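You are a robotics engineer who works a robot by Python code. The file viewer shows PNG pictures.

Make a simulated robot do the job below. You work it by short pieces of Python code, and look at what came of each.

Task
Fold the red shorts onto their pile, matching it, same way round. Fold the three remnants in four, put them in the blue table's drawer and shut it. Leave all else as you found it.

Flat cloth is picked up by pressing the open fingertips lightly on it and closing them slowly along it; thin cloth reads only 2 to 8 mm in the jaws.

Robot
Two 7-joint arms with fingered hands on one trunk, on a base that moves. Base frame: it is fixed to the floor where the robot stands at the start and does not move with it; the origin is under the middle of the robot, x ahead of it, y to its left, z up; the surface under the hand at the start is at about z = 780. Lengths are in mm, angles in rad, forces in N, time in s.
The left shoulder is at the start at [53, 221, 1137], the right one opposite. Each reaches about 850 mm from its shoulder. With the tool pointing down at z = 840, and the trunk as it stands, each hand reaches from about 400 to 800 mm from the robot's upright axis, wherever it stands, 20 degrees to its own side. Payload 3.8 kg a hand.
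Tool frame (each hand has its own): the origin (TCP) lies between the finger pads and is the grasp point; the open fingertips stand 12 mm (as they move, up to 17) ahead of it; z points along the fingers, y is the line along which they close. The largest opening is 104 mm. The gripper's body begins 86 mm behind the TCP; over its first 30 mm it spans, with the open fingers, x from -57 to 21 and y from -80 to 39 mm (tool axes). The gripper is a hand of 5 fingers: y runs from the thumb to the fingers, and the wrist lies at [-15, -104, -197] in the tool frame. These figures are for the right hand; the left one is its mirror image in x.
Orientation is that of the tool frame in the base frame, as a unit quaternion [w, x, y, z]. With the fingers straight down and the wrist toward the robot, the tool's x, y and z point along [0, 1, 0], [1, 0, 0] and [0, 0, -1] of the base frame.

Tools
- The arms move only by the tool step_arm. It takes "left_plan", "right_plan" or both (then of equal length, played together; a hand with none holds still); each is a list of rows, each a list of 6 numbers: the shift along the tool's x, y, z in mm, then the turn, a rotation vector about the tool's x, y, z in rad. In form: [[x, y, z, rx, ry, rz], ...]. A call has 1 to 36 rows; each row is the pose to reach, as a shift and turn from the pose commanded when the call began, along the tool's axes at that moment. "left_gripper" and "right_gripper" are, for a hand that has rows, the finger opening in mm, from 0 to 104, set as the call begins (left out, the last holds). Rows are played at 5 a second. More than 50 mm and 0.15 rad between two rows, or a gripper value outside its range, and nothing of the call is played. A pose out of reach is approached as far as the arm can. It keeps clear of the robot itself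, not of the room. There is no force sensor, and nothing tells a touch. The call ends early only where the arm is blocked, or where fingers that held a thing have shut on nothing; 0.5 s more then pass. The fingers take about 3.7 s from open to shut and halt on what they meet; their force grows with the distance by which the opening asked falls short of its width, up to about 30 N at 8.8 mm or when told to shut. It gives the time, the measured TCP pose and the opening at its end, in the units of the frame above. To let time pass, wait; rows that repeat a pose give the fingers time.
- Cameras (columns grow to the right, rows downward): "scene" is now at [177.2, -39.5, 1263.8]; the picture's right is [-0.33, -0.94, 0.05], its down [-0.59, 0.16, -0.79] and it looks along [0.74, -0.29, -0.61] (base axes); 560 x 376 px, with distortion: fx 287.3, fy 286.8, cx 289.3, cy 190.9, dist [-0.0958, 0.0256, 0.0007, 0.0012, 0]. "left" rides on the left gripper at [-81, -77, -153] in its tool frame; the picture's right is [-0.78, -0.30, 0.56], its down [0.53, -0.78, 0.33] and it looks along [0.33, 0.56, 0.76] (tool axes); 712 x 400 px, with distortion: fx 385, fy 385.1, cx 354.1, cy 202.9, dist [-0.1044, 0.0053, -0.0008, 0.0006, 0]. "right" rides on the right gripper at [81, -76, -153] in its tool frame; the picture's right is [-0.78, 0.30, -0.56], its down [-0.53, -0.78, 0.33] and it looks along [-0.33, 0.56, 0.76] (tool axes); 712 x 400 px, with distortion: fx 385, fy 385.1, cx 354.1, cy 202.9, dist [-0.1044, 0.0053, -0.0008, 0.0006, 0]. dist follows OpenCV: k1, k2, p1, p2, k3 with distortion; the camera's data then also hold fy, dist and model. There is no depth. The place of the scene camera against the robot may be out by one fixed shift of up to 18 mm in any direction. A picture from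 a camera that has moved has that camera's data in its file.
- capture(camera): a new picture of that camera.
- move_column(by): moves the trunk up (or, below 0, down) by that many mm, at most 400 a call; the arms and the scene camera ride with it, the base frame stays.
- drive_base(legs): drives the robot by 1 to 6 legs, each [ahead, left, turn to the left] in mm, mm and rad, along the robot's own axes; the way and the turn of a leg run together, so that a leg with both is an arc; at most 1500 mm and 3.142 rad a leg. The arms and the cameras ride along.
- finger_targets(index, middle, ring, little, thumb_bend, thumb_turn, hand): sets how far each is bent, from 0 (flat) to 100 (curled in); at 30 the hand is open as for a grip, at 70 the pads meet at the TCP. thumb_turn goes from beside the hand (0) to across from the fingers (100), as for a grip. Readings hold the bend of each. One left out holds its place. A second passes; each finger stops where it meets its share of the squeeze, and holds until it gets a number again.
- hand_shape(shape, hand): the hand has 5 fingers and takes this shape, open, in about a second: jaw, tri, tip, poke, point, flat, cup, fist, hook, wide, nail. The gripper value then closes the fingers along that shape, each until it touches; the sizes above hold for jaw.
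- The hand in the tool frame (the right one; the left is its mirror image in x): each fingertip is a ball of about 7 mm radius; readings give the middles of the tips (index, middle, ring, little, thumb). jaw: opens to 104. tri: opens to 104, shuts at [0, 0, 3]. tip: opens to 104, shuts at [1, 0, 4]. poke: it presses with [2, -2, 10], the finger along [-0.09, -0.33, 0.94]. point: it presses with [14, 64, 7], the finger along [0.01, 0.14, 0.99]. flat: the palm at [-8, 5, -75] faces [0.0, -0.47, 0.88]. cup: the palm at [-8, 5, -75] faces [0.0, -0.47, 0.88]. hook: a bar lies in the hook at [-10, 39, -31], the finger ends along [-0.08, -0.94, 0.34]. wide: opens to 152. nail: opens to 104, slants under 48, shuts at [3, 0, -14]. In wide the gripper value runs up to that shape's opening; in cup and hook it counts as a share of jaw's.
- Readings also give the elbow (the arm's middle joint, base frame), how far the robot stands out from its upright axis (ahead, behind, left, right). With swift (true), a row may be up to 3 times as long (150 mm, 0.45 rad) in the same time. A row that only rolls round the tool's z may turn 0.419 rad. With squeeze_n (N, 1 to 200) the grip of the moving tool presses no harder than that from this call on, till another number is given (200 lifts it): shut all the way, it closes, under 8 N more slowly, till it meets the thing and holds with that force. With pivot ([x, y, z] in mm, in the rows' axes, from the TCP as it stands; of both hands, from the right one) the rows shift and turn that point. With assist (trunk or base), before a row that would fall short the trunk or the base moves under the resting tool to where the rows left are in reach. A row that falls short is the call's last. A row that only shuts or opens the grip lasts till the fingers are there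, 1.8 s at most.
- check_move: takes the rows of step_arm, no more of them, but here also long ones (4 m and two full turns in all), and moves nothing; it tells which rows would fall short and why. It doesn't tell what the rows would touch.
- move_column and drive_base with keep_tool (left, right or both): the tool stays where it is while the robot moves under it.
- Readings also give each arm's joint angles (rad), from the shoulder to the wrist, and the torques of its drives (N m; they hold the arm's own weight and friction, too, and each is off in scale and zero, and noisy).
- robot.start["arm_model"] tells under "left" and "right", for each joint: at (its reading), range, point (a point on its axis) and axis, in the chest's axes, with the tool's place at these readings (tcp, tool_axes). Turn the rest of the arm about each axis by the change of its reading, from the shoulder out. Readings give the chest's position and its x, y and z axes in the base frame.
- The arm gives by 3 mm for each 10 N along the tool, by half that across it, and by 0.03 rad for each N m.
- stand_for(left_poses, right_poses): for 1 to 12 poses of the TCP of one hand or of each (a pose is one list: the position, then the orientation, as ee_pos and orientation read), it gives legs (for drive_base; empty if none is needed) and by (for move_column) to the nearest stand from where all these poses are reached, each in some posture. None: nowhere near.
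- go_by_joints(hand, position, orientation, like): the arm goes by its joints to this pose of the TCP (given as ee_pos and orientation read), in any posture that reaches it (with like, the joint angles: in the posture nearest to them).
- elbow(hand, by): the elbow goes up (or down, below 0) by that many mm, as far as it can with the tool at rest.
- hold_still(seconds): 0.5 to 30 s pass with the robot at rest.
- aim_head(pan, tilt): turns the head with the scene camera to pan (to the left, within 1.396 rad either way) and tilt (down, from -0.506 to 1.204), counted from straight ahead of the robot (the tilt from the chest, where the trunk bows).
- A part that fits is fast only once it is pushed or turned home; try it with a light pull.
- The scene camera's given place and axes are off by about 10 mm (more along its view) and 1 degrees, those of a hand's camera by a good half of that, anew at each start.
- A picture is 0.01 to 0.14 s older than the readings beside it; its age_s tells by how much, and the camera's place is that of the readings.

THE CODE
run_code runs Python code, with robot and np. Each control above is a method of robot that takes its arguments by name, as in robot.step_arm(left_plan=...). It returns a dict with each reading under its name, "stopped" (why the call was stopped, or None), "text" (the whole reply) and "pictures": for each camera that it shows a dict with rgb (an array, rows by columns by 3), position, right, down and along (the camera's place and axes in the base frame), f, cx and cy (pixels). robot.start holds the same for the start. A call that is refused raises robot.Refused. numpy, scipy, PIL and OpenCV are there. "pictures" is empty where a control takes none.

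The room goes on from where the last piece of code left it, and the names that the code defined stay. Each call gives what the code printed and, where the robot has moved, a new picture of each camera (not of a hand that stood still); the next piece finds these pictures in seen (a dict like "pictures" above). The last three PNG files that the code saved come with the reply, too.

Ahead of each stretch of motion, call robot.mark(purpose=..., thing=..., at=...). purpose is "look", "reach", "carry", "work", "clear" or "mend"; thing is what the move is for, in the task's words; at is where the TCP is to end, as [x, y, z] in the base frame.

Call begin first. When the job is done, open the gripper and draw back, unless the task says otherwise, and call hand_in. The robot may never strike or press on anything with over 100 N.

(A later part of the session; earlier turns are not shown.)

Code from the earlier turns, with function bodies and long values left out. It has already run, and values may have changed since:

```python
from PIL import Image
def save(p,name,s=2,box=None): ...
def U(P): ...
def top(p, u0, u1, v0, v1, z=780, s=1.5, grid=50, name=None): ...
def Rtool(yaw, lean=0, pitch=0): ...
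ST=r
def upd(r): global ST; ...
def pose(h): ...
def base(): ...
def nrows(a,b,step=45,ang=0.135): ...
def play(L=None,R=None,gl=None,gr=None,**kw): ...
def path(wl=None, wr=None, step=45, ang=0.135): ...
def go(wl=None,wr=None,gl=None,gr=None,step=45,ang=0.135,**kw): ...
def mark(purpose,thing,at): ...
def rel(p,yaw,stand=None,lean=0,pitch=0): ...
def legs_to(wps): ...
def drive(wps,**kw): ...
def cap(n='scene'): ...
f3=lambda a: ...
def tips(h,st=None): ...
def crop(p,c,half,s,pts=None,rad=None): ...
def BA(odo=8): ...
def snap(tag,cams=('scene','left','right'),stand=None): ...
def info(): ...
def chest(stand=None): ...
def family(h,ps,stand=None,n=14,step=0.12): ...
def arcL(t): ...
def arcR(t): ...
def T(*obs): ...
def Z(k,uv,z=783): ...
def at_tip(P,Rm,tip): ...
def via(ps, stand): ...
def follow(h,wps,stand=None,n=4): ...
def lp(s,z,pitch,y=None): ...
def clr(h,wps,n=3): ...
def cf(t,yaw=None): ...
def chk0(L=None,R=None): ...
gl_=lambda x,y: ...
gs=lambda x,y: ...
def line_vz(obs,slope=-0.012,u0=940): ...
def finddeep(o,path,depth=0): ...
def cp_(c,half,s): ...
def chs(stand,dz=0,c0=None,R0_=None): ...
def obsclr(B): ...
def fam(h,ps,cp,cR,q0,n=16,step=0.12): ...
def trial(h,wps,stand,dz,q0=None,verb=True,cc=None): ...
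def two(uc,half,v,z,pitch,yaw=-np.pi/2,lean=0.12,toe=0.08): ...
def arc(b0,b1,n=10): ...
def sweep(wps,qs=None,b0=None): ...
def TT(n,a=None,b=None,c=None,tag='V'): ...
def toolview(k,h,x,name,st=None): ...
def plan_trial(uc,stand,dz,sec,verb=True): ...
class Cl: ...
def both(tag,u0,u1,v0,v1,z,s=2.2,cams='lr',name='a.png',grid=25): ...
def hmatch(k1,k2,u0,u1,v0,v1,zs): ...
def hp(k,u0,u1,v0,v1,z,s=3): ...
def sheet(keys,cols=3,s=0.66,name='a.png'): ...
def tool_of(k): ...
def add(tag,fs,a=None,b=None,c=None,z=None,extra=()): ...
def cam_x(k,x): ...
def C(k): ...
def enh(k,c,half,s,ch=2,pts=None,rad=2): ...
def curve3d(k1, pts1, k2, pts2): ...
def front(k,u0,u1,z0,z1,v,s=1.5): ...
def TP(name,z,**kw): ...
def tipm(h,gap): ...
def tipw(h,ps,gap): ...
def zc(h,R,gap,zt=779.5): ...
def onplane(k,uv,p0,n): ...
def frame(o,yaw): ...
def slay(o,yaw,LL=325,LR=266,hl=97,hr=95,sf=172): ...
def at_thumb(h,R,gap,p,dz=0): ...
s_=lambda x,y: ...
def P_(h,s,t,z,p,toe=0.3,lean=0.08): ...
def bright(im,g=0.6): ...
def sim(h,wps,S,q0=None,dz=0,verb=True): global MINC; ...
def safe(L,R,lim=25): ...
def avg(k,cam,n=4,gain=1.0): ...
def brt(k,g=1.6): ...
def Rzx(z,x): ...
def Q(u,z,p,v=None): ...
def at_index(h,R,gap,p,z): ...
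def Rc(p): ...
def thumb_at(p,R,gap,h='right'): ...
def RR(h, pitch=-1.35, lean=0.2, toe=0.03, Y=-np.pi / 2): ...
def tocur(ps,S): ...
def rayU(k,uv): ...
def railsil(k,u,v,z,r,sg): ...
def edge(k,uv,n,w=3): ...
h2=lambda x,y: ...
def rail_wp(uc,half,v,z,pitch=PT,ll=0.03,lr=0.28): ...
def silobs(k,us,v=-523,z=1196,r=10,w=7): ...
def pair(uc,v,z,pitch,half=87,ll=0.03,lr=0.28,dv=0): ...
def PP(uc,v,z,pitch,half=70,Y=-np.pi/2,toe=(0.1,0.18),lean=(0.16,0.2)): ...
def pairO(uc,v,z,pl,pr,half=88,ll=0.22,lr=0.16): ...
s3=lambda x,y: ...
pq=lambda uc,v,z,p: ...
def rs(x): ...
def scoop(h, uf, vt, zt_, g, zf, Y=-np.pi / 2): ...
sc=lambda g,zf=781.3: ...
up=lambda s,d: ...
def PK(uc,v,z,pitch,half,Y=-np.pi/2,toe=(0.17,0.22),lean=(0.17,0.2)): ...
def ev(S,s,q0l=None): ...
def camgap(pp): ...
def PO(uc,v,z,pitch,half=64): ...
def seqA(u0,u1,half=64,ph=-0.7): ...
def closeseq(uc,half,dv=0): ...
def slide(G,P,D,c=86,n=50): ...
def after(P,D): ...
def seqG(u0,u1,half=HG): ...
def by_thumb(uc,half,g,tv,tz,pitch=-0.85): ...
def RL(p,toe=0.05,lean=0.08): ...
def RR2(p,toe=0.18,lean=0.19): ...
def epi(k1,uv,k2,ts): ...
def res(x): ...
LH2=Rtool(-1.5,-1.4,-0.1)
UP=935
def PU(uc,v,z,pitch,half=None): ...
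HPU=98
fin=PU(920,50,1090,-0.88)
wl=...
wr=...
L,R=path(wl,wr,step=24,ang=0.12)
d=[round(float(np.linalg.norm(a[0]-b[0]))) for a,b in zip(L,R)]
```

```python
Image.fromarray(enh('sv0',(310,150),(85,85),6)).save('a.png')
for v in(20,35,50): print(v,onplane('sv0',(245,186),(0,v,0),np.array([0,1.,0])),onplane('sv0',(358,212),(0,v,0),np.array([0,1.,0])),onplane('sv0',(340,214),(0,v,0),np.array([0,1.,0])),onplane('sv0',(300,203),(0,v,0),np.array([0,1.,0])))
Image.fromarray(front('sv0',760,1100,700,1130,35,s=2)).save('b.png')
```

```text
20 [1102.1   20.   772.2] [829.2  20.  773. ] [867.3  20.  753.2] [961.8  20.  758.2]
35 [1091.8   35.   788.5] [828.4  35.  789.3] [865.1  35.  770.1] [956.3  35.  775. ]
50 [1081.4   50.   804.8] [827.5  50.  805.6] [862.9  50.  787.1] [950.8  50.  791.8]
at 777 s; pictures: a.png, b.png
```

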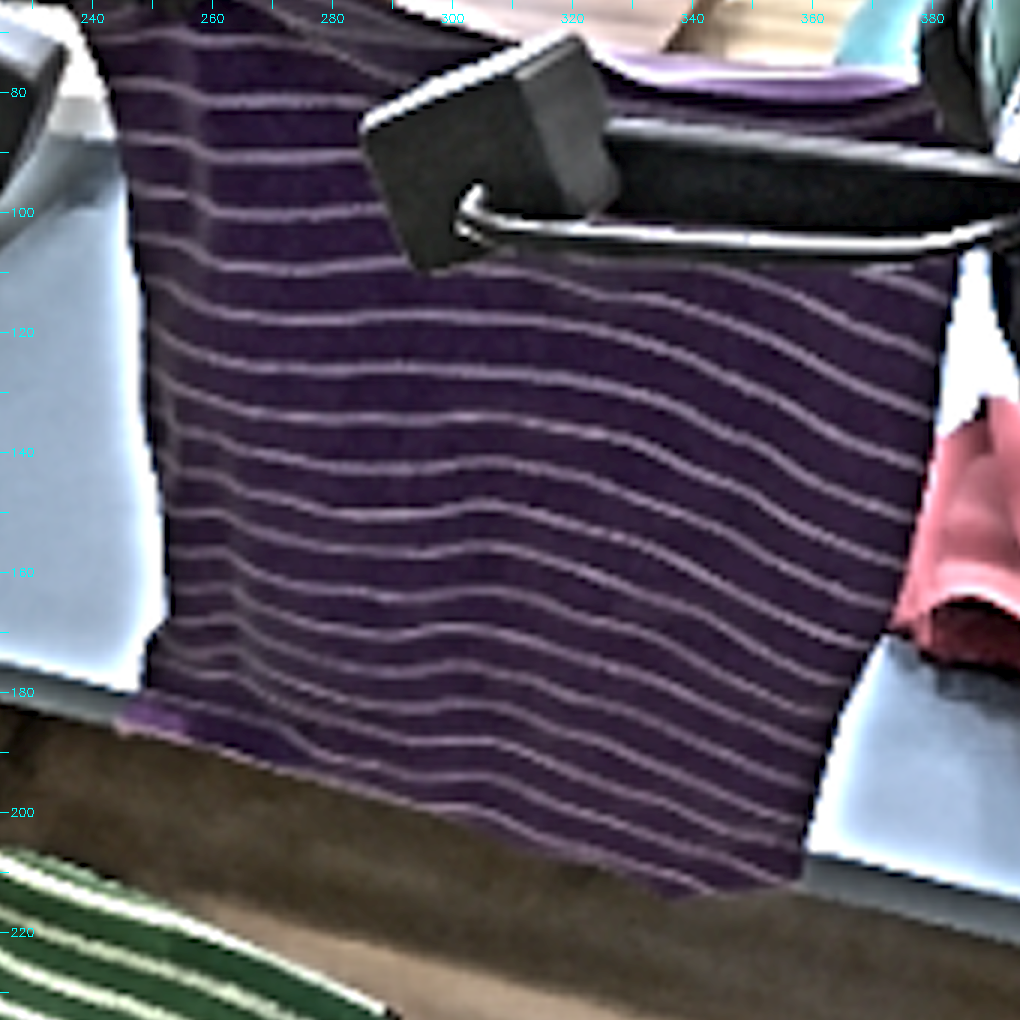

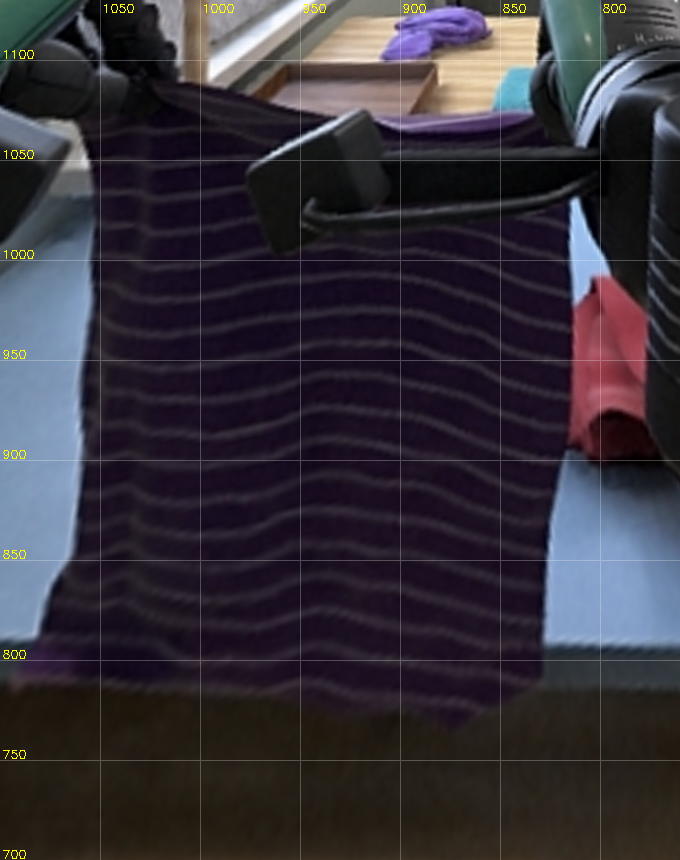

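```python
r=upd(robot.elbow(hand='left',by=-110));print(r['stopped'],np.round(U(ST['left_elbow'])),ST['left_joint angles'],pose('left')[0]);
UP=990
def seqP():
    return [PU(UP,-35,1066,-0.85),PU(UP,-130,1020,-0.75),PU(UP,-240,950,-0.6),PU(UP,-165,885,-0.55),PU(UP,-90,803,-0.4)]
for S in[(746,530,-1.44),(770,525,-1.44)]:
    print(S);s=seqP();q=sim('left',[w[0] for w in s],S);sim('right',[w[1] for w in s],S)
    sim('left',[(np.array([1010,-150,850.]),Rtool(-1.2,0,0)),(np.array([1010,-150,788.]),Rtool(-0.8,0,0)),(np.array([1010,-150,788.]),Rtool(-1.57,0,0)),(np.array([990,-120,788.]),Rtool(-2.37,0,0))],S,q0=q)
```

```text
None [1169.  504.  935.] [0.506, 0.693, -0.145, 2.218, 0.368, -0.845, 0.586] [1018.5    50.47 1090.1 ]
(746, 530, -1.44)
  l [1088.  -35. 1066.] e 0 elb [1203.  459.  959.] wall 103 lever 133 axis 391 low 887 [ 0.4   0.86 -0.03  2.11  0.6  -0.67  0.5 ]
  l [1088. -130. 1020.] e 0 elb [1179.  380.  968.] wall 127 lever 113 axis 386 low 896 [ 0.75  0.72 -0.34  1.69  0.65 -0.63  0.34]
  l [1088. -240.  950.] e 0 elb [1119.  282. 1014.] wall 187 lever 139 axis 376 low 942 [ 1.15  0.46 -0.59  0.95  0.93 -0.51 -0.07]
  l [1088. -165.  885.] e 0 elb [1156.  351.  965.] wall 150 lever 122 axis 375 low 885 [ 0.84  0.63 -0.54  1.33  0.79 -0.53  0.15]
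  l [1088.  -90.  803.] e 0 elb [1176.  407.  948.] wall 130 lever 135 axis 375 low 802 [ 0.62  0.74 -0.52  1.5   0.77 -0.56  0.23]
  r [ 892.  -35. 1066.] e 0 elb [ 508.  159. 1108.] wall 407 lever 375 axis 307 low 1036 [ 1.61  0.33 -1.54  1.92 -0.03 -1.56  1.69]
  r [ 892. -130. 1020.] e 0 elb [ 517.  159. 1098.] wall 409 lever 386 axis 364 low 1011 [ 1.58  0.3  -1.54  1.57  0.04 -1.23  1.67]
  r [ 892. -240.  950.] e 0 elb [ 584.  164. 1088.] wall 411 lever 430 axis 328 low 950 [ 1.55  0.07 -1.55  0.88  0.22 -0.76  1.53]
  r [ 892. -165.  885.] e 0 elb [ 544.  168. 1056.] wall 411 lever 398 axis 343 low 885 [ 1.44  0.2  -1.59  1.24  0.1  -0.96  1.67]
  r [892. -90. 803.] e 0 elb [ 529.  179. 1024.] wall 412 lever 387 axis 341 low 801 [ 1.33  0.25 -1.64  1.39  0.12 -1.05  1.71]
  l [1010. -150.  850.] e 0 elb [1062.  268.  989.] wall 244 lever 197 axis 339 low 843 [ 1.1   0.25 -0.63  1.1   0.27 -1.3   0.67]
  l [1010. -150.  788.] e 0 elb [1020.  257.  989.] wall 286 lever 238 axis 315 low 781 [ 1.11  0.11 -0.68  0.83  0.03 -1.32  1.1 ]
  l [1010. -150.  788.] e 0 elb [1072.  280.  977.] wall 234 lever 188 axis 339 low 781 [ 1.04  0.29 -0.64  0.99  0.52 -1.04  0.23]
  l [ 990. -120.  788.] e 0 elb [1078.  271.  994.] wall 228 lever 180 axis 349 low 781 [ 1.11  0.31 -0.61  0.82  1.11 -1.15 -0.83]
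(770, 525, -1.44)
  l [1088.  -35. 1066.] e 0 elb [1217.  448.  948.] wall 89 lever 125 axis 381 low 876 [ 0.4   0.8  -0.05  2.16  0.51 -0.73  0.53]
  l [1088. -130. 1020.] e 0 elb [1193.  373.  958.] wall 113 lever 100 axis 378 low 886 [ 0.73  0.68 -0.34  1.75  0.56 -0.67  0.4 ]
  l [1088. -240.  950.] e 0 elb [1139.  281. 1003.] wall 167 lever 119 axis 371 low 931 [ 1.11  0.44 -0.58  1.04  0.8  -0.54  0.06]
  l [1088. -165.  885.] e 0 elb [1172.  349.  955.] wall 134 lever 109 axis 367 low 883 [ 0.81  0.59 -0.52  1.39  0.67 -0.56  0.24]
  l [1088.  -90.  803.] e 0 elb [1191.  404.  938.] wall 115 lever 126 axis 366 low 802 [ 0.58  0.7  -0.5   1.56  0.66 -0.6   0.3 ]
  r [ 892.  -35. 1066.] e 0 elb [ 509.  157. 1107.] wall 407 lever 375 axis 297 low 1035 [ 1.61  0.41 -1.54  2.   -0.03 -1.56  1.69]
  r [ 892. -130. 1020.] e 0 elb [ 516.  157. 1098.] wall 409 lever 386 axis 375 low 1011 [ 1.58  0.38 -1.54  1.66  0.04 -1.23  1.68]
  r [ 892. -240.  950.] e 0 elb [ 577.  155. 1088.] wall 411 lever 430 axis 345 low 950 [ 1.55  0.17 -1.55  1.02  0.21 -0.8   1.55]
  r [ 892. -165.  885.] e 0 elb [ 541.  163. 1056.] wall 411 lever 398 axis 356 low 885 [ 1.44  0.29 -1.6   1.34  0.09 -0.98  1.68]
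  r [892. -90. 803.] e 0 elb [ 528.  175. 1026.] wall 412 lever 387 axis 353 low 801 [ 1.33  0.33 -1.65  1.48  0.1  -1.05  1.72]
  l [1010. -150.  850.] e 0 elb [1074.  264.  982.] wall 232 lever 186 axis 329 low 843 [ 1.07  0.21 -0.62  1.13  0.21 -1.34  0.69]
  l [1010. -150.  788.] e 0 elb [1033.  254.  983.] wall 273 lever 227 axis 306 low 781 [ 1.09  0.07 -0.66  0.87 -0.02 -1.35  1.12]
  l [1010. -150.  788.] e 0 elb [1087.  277.  969.] wall 219 lever 174 axis 330 low 781 [ 1.01  0.26 -0.63  1.04  0.46 -1.07  0.28]
  l [ 990. -120.  788.] e 0 elb [1098.  271.  985.] wall 208 lever 161 axis 343 low 781 [ 1.07  0.29 -0.61  0.9   1.07 -1.15 -0.75]
at 779 s; pictures: scene
```

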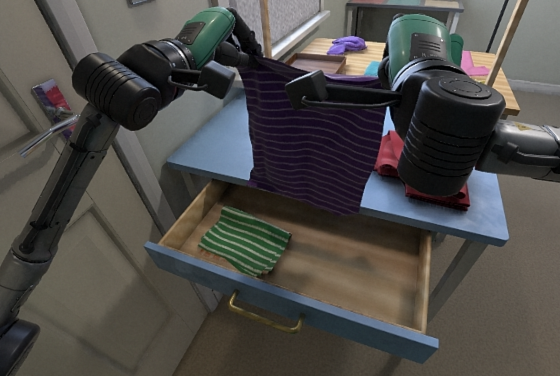

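```python
UP=1003
mark('work','purple remnant',[UP,-240,950])
w2=[PU(UP-8,52,1062,-0.85)]
L,R=path([w[0] for w in w2],[w[1] for w in w2],step=20);safe(L,R);play(L,R)
b0=base();r=drive([(b0[0]+8,b0[1]-85,b0[2])]);print(r['stopped'],pose('left')[0],pose('right')[0])
snap('v1');save(brt('sv1',1.5),'a.png',2)
```

```text
left wall,lever,err [100. 159.   0.]
left at [1093.7   52.1 1062.1] err [0.7 0.1 0.1] rot 0.002 gap 0.0 elbow [1205.  551.  961.]
right at [ 896.3   52.  1061. ] err [-0.7 -0.  -1. ] rot 0.003 gap 0.0 elbow [ 513.  241. 1108.]
base [757.69 526.34  -1.45] stands out [620.0, 380.0, 520.0, 360.0]
None [1101.72  -34.27 1062.4 ] [ 904.73  -34.49 1061.4 ]
at 784 s; pictures: scene, right, left, a.png
```

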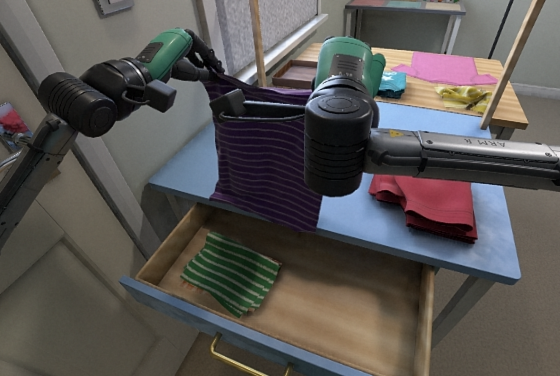

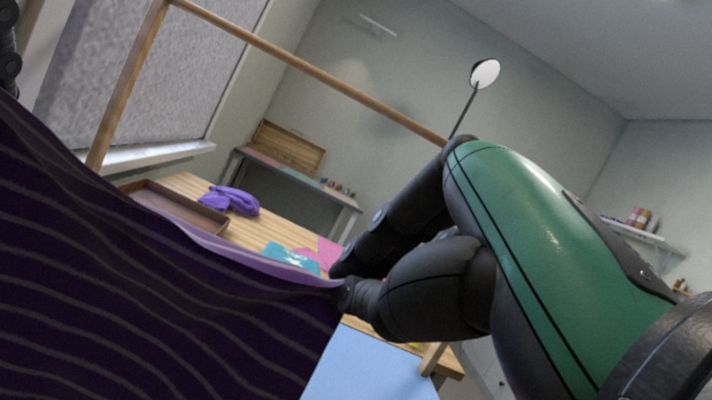

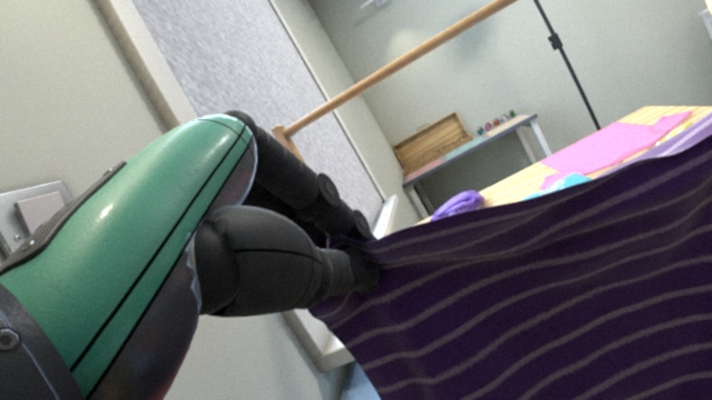

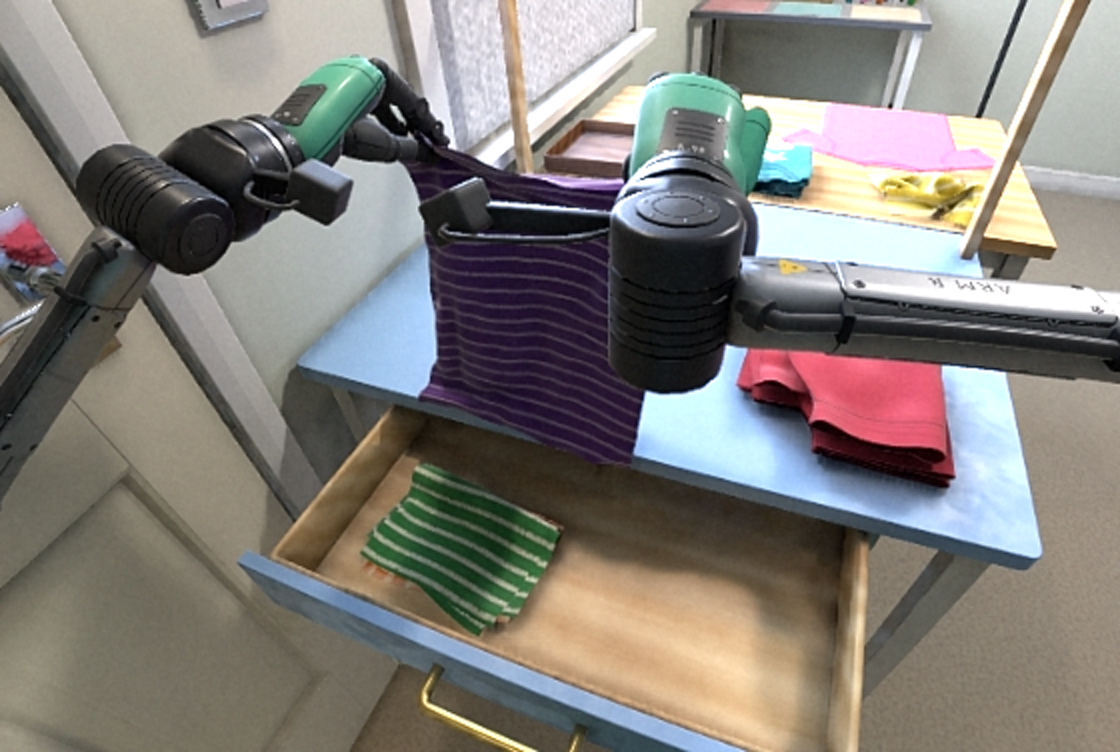

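```python
def PV(uc,v,z,p,dzl=-8,dvl=0,half=None):
    a,b=PU(uc,v,z,p,half);return (a[0]+[0,dvl,dzl],a[1]),b
w2=[PV(UP,-130,1025,-0.75),PV(UP,-240,950,-0.55)]
L,R=path([w[0] for w in w2],[w[1] for w in w2],step=22);safe(L,R);play(L,R)
snap('v2');Image.fromarray(top(brt('sv2',1.5),820,1200,-300,40,z=781,s=2.4)).save('a.png');save(brt('sv2',1.4),'b.png',2)
```

```text
left wall,lever,err [ 95. 100.   0.]
left at [1101.7 -239.9  941.1] err [ 0.7  0.1 -0.9] rot 0.003 gap 0.0 elbow [1126.  276. 1017.]
right at [ 904.9 -239.5  949.6] err [-0.1  0.5 -0.4] rot 0.006 gap 0.0 elbow [ 596.  161. 1092.]
at 787 s; pictures: scene, right, left, a.png, b.png
```

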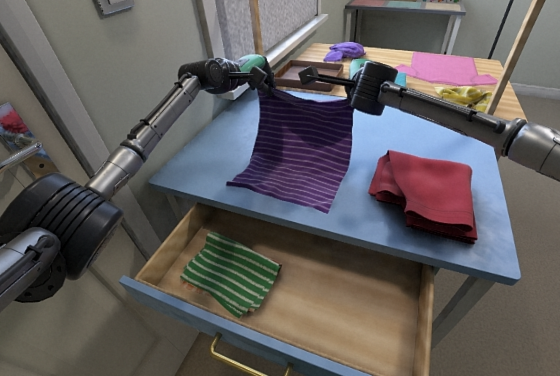

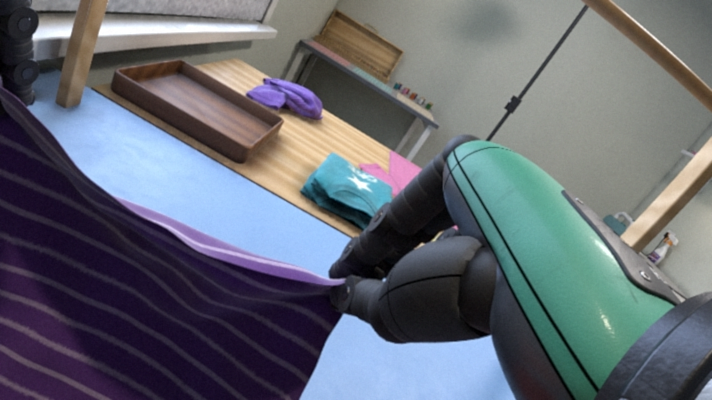

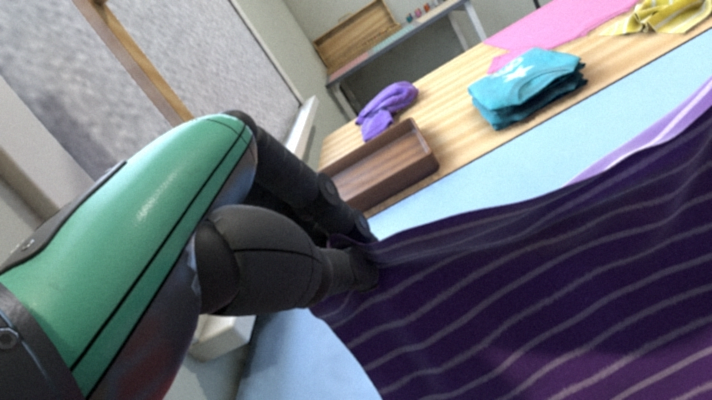

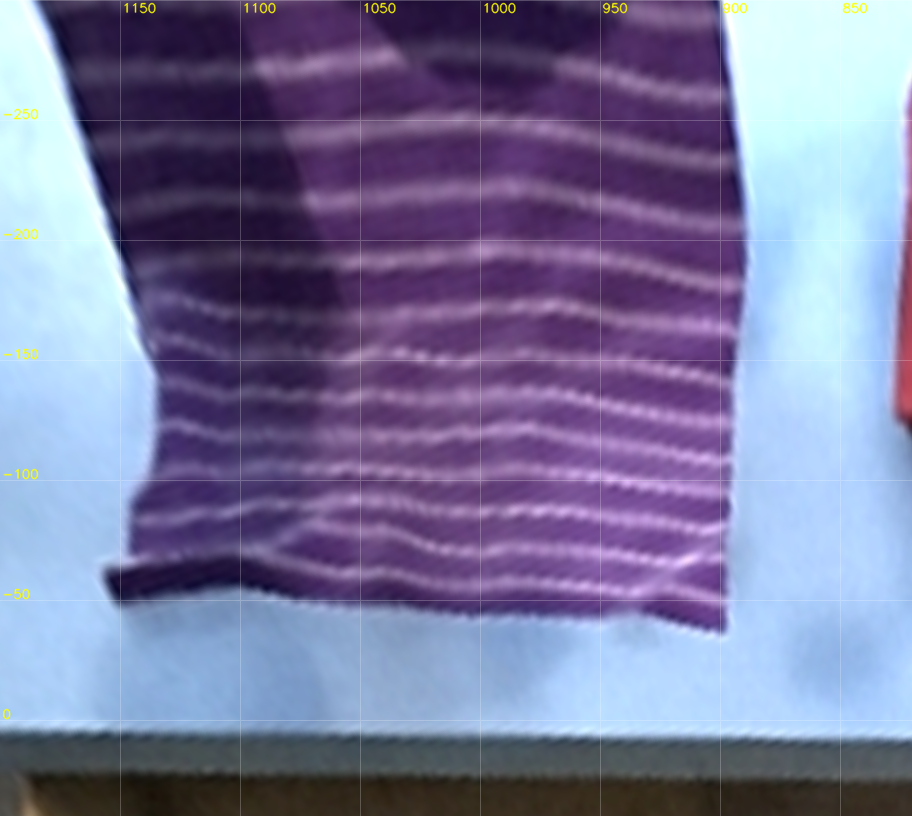

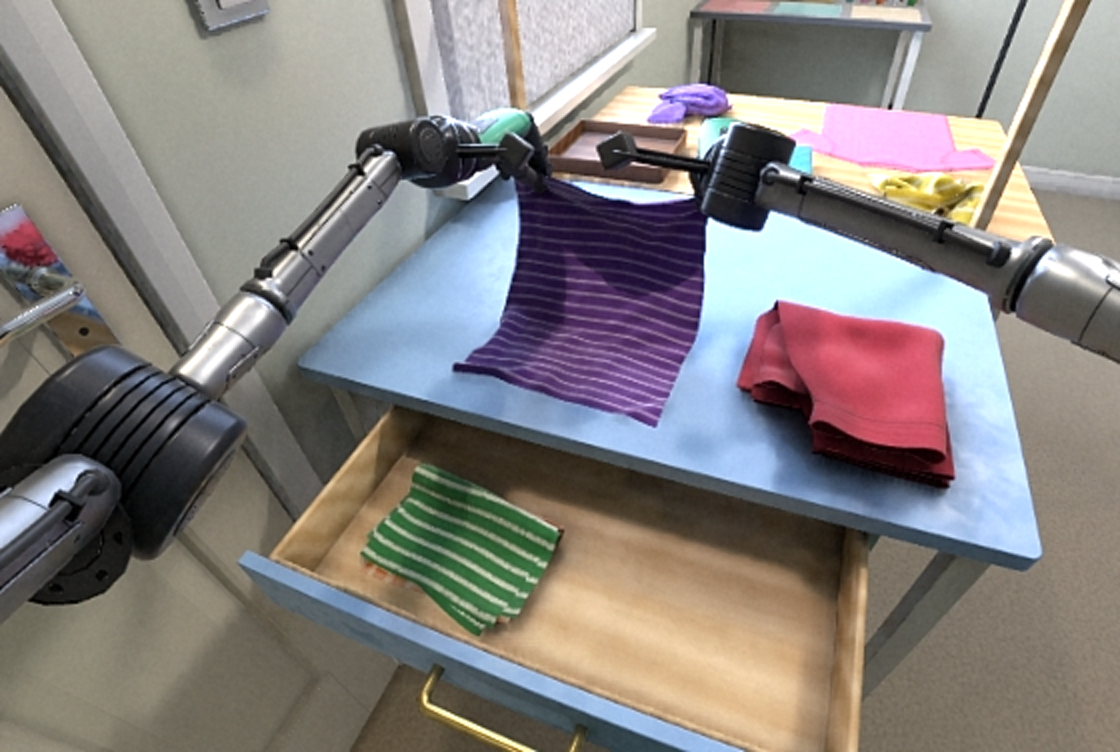

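```python
w2=[PV(1005,-205,928,-0.55,-8,-5),PV(1009,-140,870,-0.55,-5,-12),PV(1013,-88,818,-0.45,-1,-17),PV(1014,-72,803,-0.38,0,-18)]
L,R=path([w[0] for w in w2],[w[1] for w in w2],step=[18,20,18,11]);safe(L,R);play(L,R);info()
snap('v3');Image.fromarray(top(brt('sv3',1.5),820,1200,-300,40,z=783,s=2.4)).save('a.png');save(brt('lv3',1.6),'b.png',1.4);save(brt('rv3',1.6),'c.png',1.4)
```

```text
left wall,lever,err [118. 112.   0.]
left at [1112.4  -89.9  802.6] err [ 0.4  0.1 -0.4] rot 0.005 gap 0.0 elbow [1187.  406.  951.]
right at [915.6 -71.5 802.8] err [-0.4  0.5 -0.2] rot 0.005 gap 0.0 elbow [ 546.  176. 1023.]
left tq [13.34, 3.41, 7.61, 4.61, 0.05, 0.83, 0.0] bend [67.0, 70.0, 72.0, 72.0, 70.0, 100.0] tipz [795.1 791.6 791.4 801.9 790.9]
right tq [15.25, -1.13, 6.76, 2.71, -0.97, -0.02, 0.05] bend [70.0, 71.0, 72.0, 72.0, 70.0, 100.0] tipz [793.5 790.4 790.5 800.4 788.3]
at 791 s; pictures: scene, right, left, a.png, b.png, c.png
```

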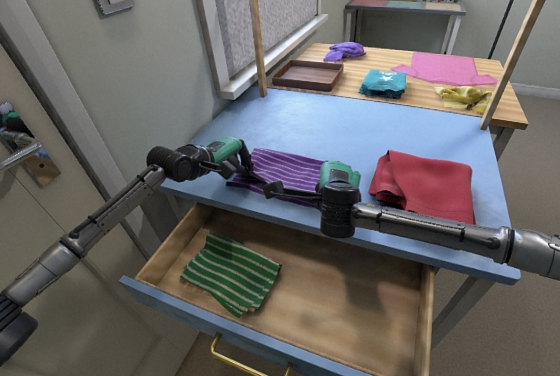

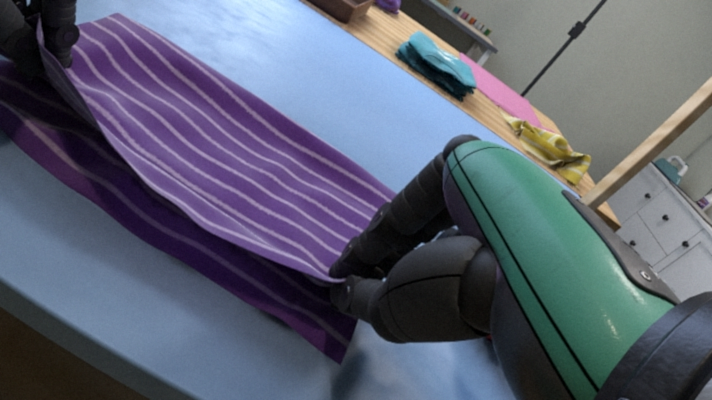

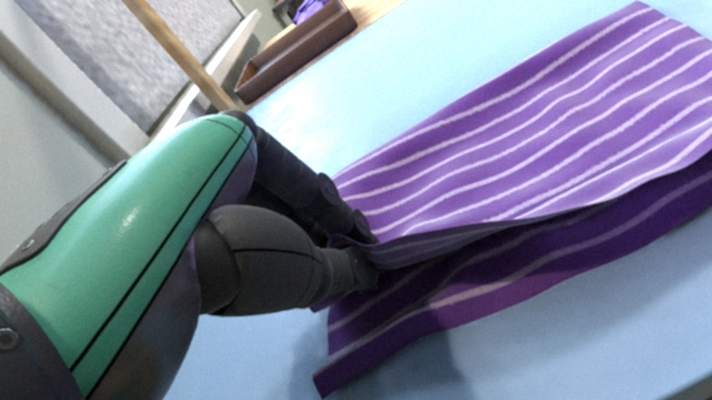

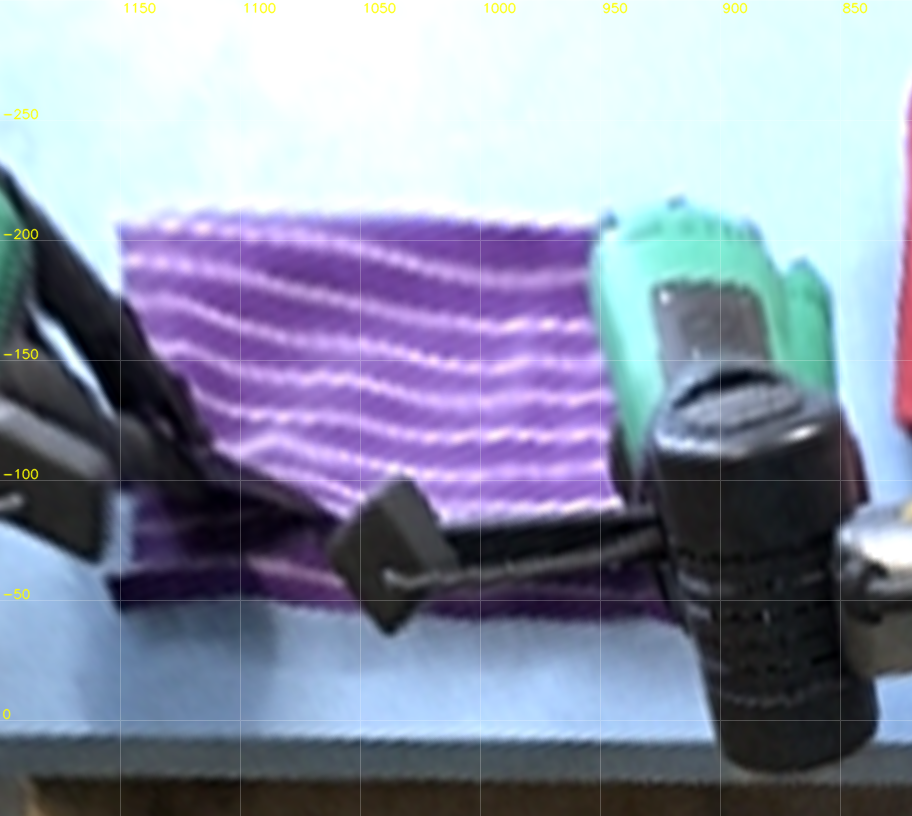

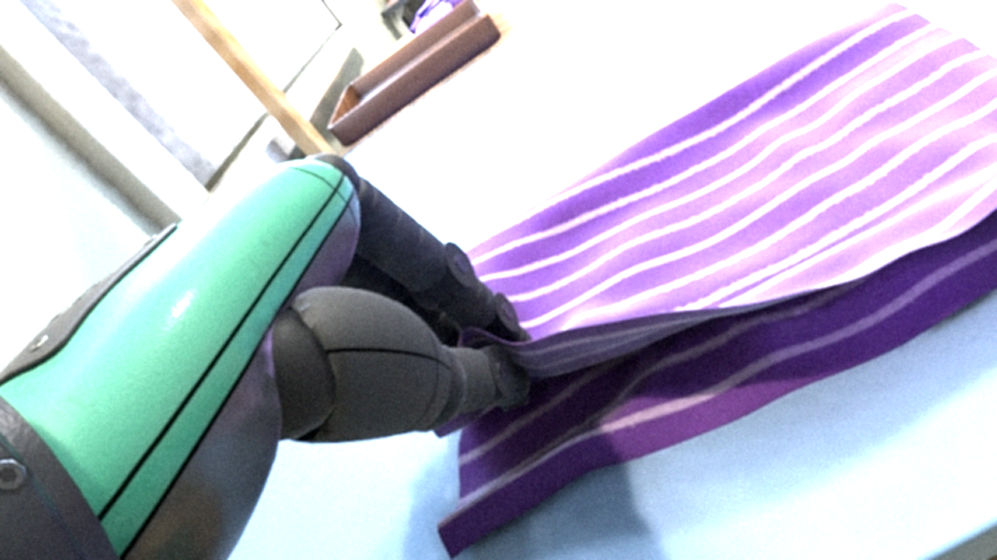

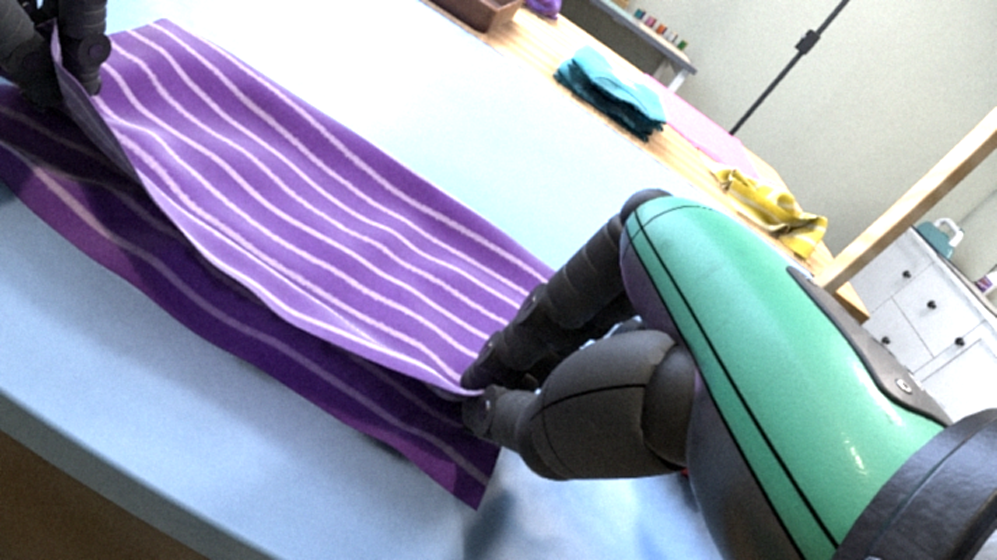

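```python
w2=[PV(1015,-62,799,-0.22,0,-17)]
L,R=path([w[0] for w in w2],[w[1] for w in w2],step=6);play(L,R)
mark('clear','purple remnant',[1015,-5,850])
w2=[PV(1015,-59,800,-0.1,0,-17),PV(1015,-20,802,-0.05,0,-8),PV(1015,-8,850,-0.1,0,-8)]
L,R=path([w[0] for w in w2],[w[1] for w in w2],step=[1,9,25]);safe(L,R);play(L,R,gl=24,gr=24)
snap('v4');Image.fromarray(top(brt('sv4',1.5),820,1200,-300,40,z=783,s=2.4)).save('a.png');save(brt('lv4',1.4),'b.png',1.4);save(brt('rv4',1.4),'c.png',1.4)
```

```text
left at [1112.7  -78.7  798.8] err [-0.3  0.3 -0.2] rot 0.005 gap 0.0 elbow [1190.  391.  962.]
right at [917.1 -61.8 798.8] err [ 0.1  0.2 -0.2] rot 0.001 gap 0.0 elbow [ 547.  174. 1030.]
left wall,lever,err [81. 94.  0.]
left at [1113.1  -15.   850.3] err [0.1 1.  0.3] rot 0.002 gap 25.8 elbow [1228.  425.  995.]
right at [917.   -7.6 850. ] err [0.  0.4 0. ] rot 0.003 gap 25.4 elbow [ 532.  165. 1054.]
at 795 s; pictures: scene, right, left, a.png, b.png, c.png
```

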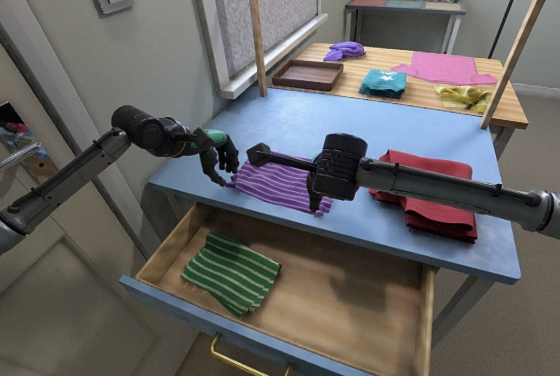

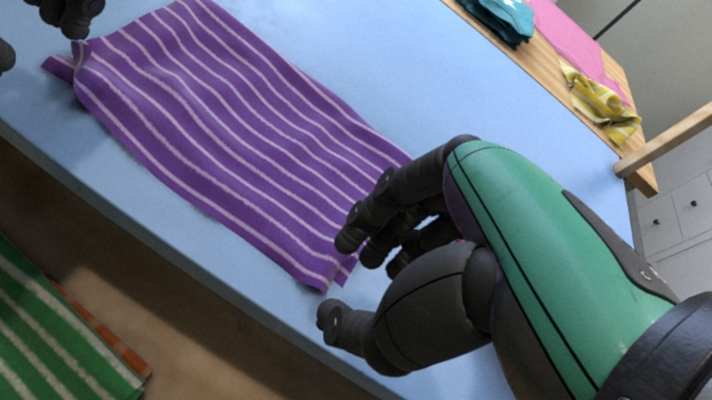

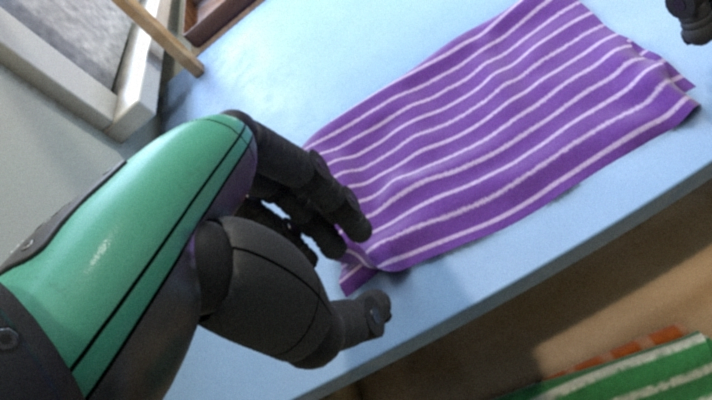

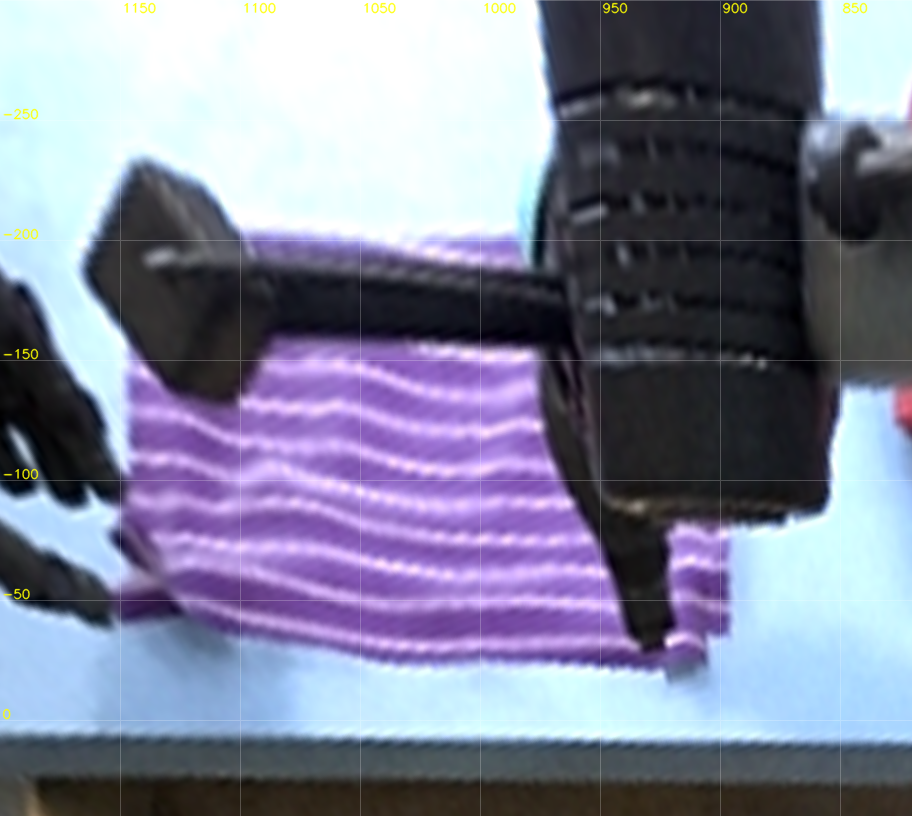

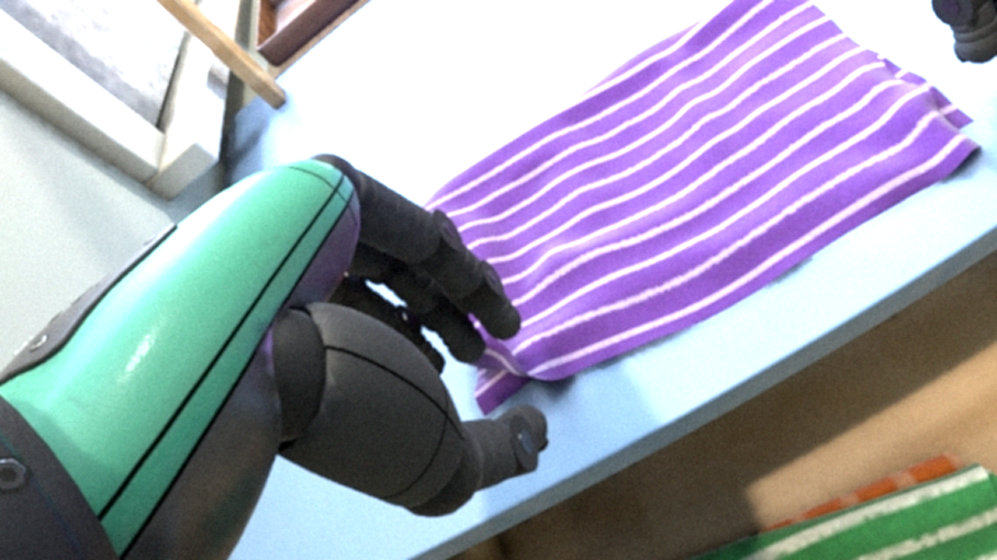

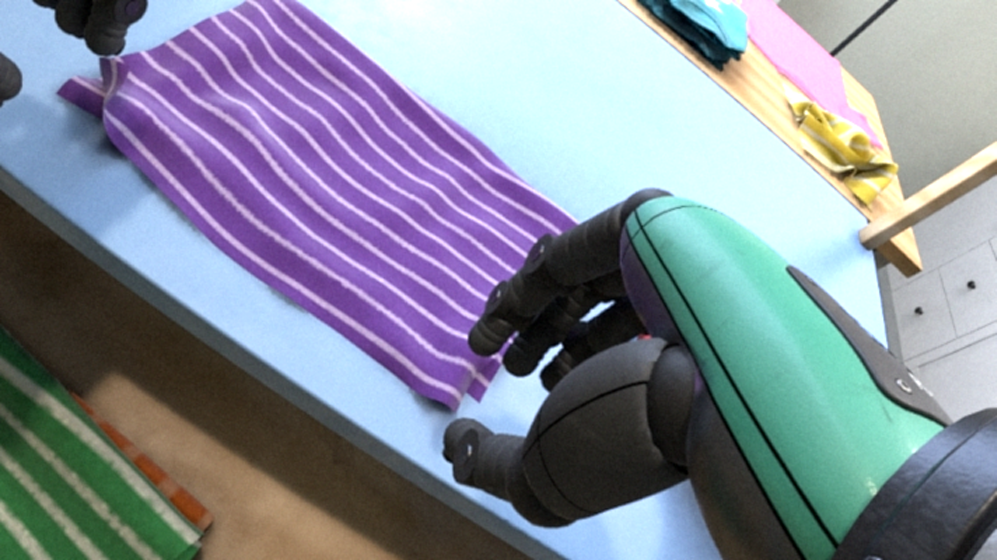

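```python
Image.fromarray(enh('rv4',(85,65),(70,50),7)).save('a.png');Image.fromarray(enh('lv4',(365,260),(60,45),8)).save('b.png')
Image.fromarray(top(brt('rv4',1.3),850,1200,-260,30,z=784,s=2.6)).save('c.png')
print('bottom corner',T(('rv4',(41,68)),('lv4',(346,296))),T(('rv4',(50,55)),('lv4',(339,282))))
print('right corners',T(('rv4',(326,293)),('lv4',(700,105))),T(('rv4',(342,286)),('lv4',(695,87))))
```

```text
bottom corner (array([1152.9,  -44.9,  781.2]), [1.2, 1.2]) (array([1150.5,  -51.4,  790.6]), [1.2, 1.2])
right corners (array([908.9, -27.6, 781. ]), [2.3, 2.3]) (array([901.2, -38.8, 781.3]), [2.1, 2.1])
at 795 s; pictures: a.png, b.png, c.png
```

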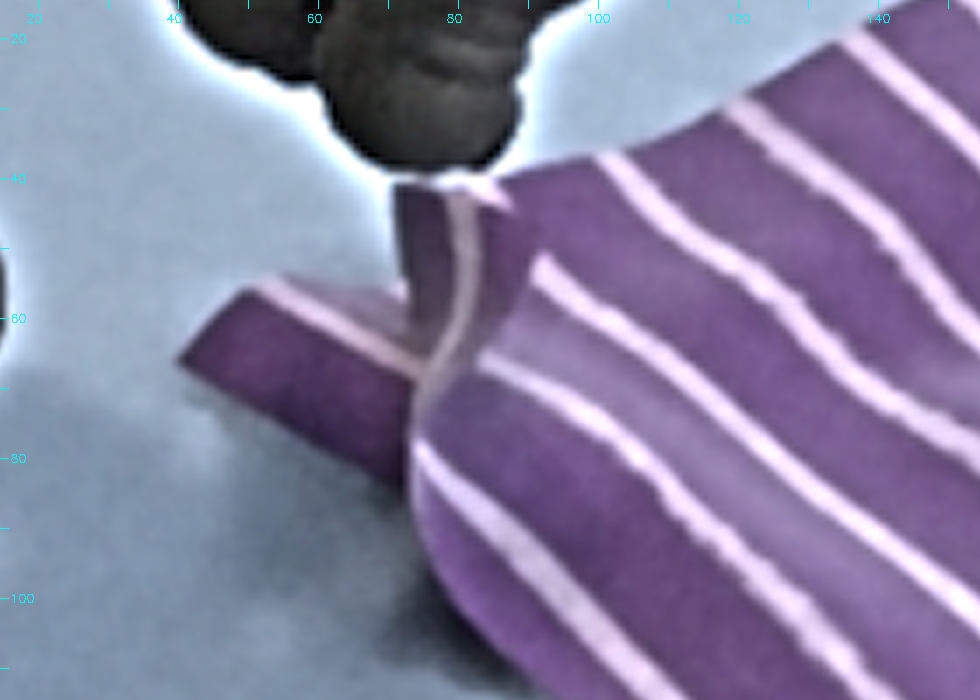

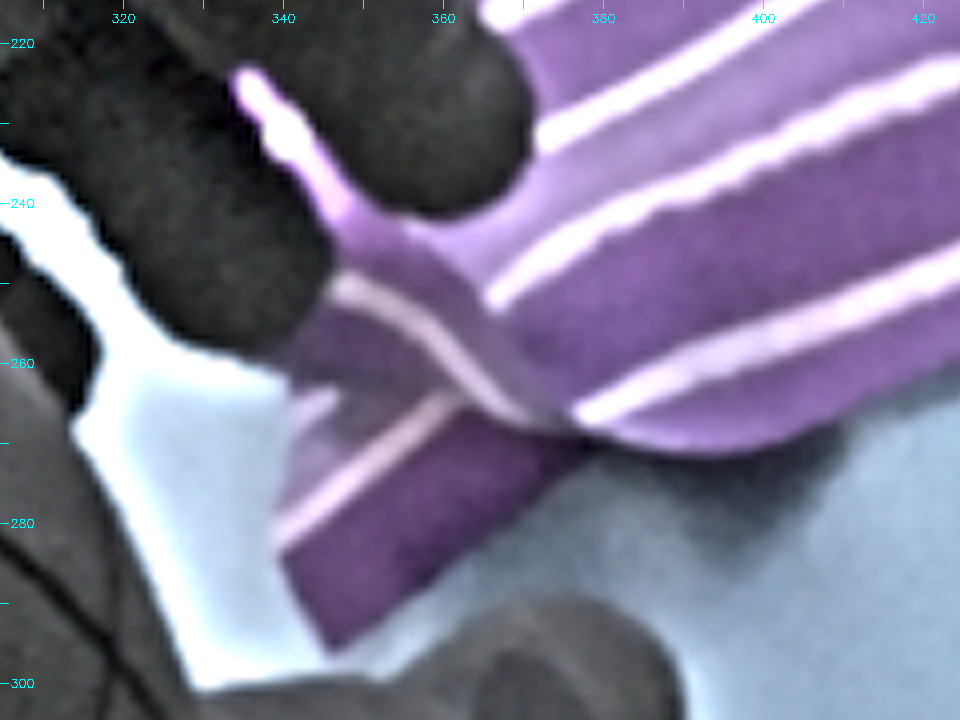

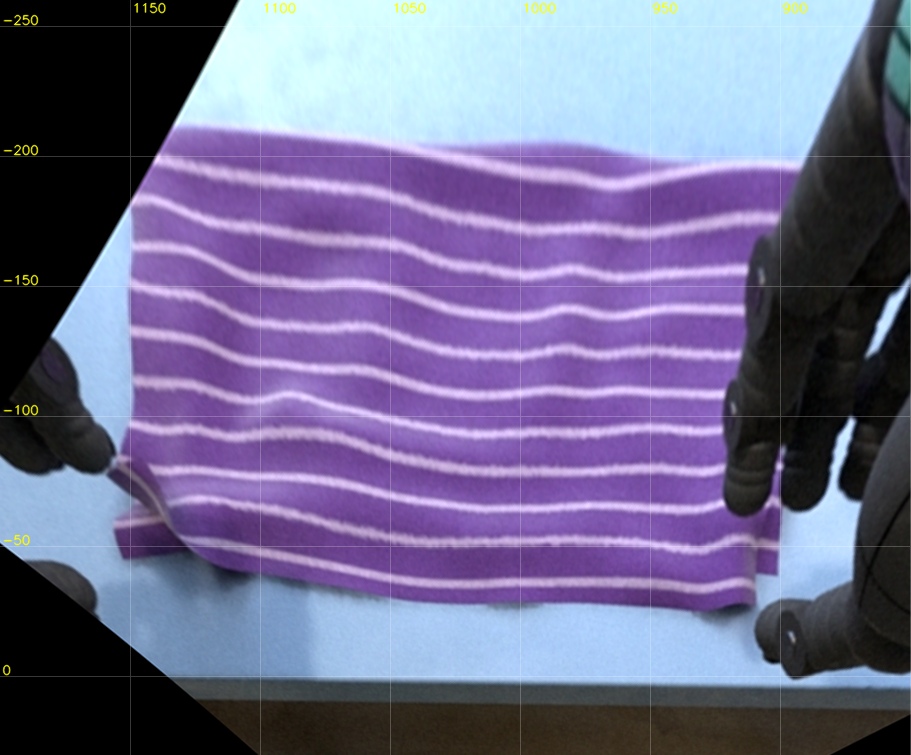

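```python
mark('work','purple remnant',[1000,-96,788])
Y0=-2.36
wl=[(np.array([1070,-70,845.]),Rtool(-2.0,-0.05,-0.05)),(np.array([1025,-115,815.]),Rtool(Y0,0,0)),(np.array([1025,-115,797.]),Rtool(Y0,0,0))]
wr=[(np.array([850,40,865.]),RR2(-0.3)),(np.array([790,70,860.]),RR2(-0.45))]
turn=[(np.array([1025,-115,788.]),Rtool(Y0,0,0)),(np.array([1015,-118,788.]),Rtool(Y0+0.8,0,0)),(np.array([1000,-96,788.]),Rtool(Y0+1.57,0,0))]
sim('left',wl+turn,None);sim('right',wr,None)
L,R=path(wl,wr,step=[18,16,9],ang=0.09);safe(L,R);print(len(L))
Lt,_=path(wl+turn,None,step=45,ang=0.135);print(chk0(Lt,None))
```

```text
l [1070.  -70.  845.] e 0 elb [1184.  347.  990.] wall 122 lever 89 axis 391 low 838 [ 0.92  0.72 -0.63  1.4   1.14 -1.09 -0.23]
  l [1025. -115.  815.] e 0 elb [1120.  277. 1007.] wall 186 lever 138 axis 368 low 808 [ 1.14  0.44 -0.72  0.93  1.25 -1.16 -0.77]
  l [1025. -115.  797.] e 0 elb [1116.  277. 1003.] wall 190 lever 142 axis 364 low 790 [ 1.12  0.43 -0.73  0.89  1.26 -1.13 -0.8 ]
  l [1025. -115.  788.] e 0 elb [1113.  277. 1001.] wall 193 lever 145 axis 362 low 781 [ 1.12  0.42 -0.73  0.87  1.26 -1.11 -0.82]
  l [1015. -118.  788.] e 0 elb [1124.  302.  975.] wall 182 lever 138 axis 358 low 781 [ 1.    0.48 -0.81  1.24  0.6  -1.06  0.43]
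  l [1000.  -96.  788.] e 0 elb [1076.  287.  961.] wall 230 lever 187 axis 326 low 781 [ 0.98  0.3  -0.83  1.26  0.14 -1.51  1.25]
  r [850.  40. 865.] e 0 elb [ 450.  183. 1049.] wall 464 lever 416 axis 281 low 861 [ 1.38  0.55 -1.63  2.07  0.24 -1.36  1.73]
  r [790.  70. 860.] e 0 elb [ 395.  212. 1043.] wall 523 lever 476 axis 231 low 858 [ 1.32  0.75 -1.75  2.3  -0.07 -1.41  1.85]
left wall,lever,err [86. 87.  0.]
12
left: row 20 (row 20: the arm would meet the other arm; short by 3.0 mm and 0.105 rad; the last pose is in reach with the trunk moved by -50.0 mm; with assi
at 795 s; pictures: scene
```

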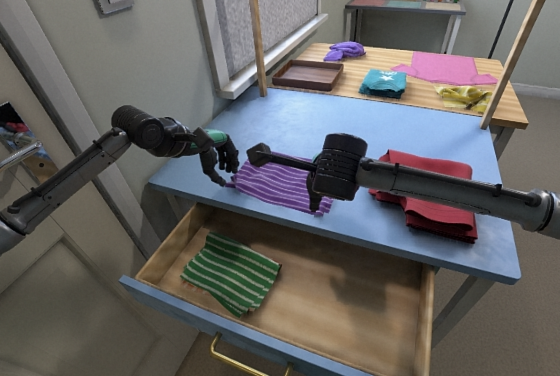

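```python
play(L,R,gl=100,gr=50)
play([(np.array([1025,-115,792.]),Rtool(Y0,0,0)),turn[0],turn[0]],None,gl=100);info()
Lt,_=path(turn[1:],None,step=45,ang=0.1);print(chk0(Lt,None))
snap('v5',('scene','left'));save(brt('lv5',1.4),'a.png',1.4)
```

```text
left at [1024.8 -115.3  796.7] err [-0.2 -0.3 -0.3] rot 0.005 gap 96.6 elbow [1114.  277. 1003.]
right at [789.8  70.6 860.4] err [-0.2  0.6  0.4] rot 0.005 gap 49.8 elbow [ 395.  212. 1042.]
left at [1025.1 -114.8  788.6] err [0.1 0.2 0.6] rot 0.003 gap 96.6 elbow [1112.  277. 1000.]
left tq [15.73, 0.9, 4.88, 4.69, 0.56, 0.34, 0.03] bend [33.0, 32.0, 32.0, 32.0, 34.0, 98.0] tipz [776.7 777.6 781.5 799.5 779.5]
right tq [10.92, 0.84, 6.28, 3.44, -1.12, -0.04, 0.0] bend [51.0, 51.0, 51.0, 51.0, 51.0, 100.0] tipz [864.5 861.1 861.4 870.6 836.8]
OK
at 798 s; pictures: scene, right, left, a.png
```

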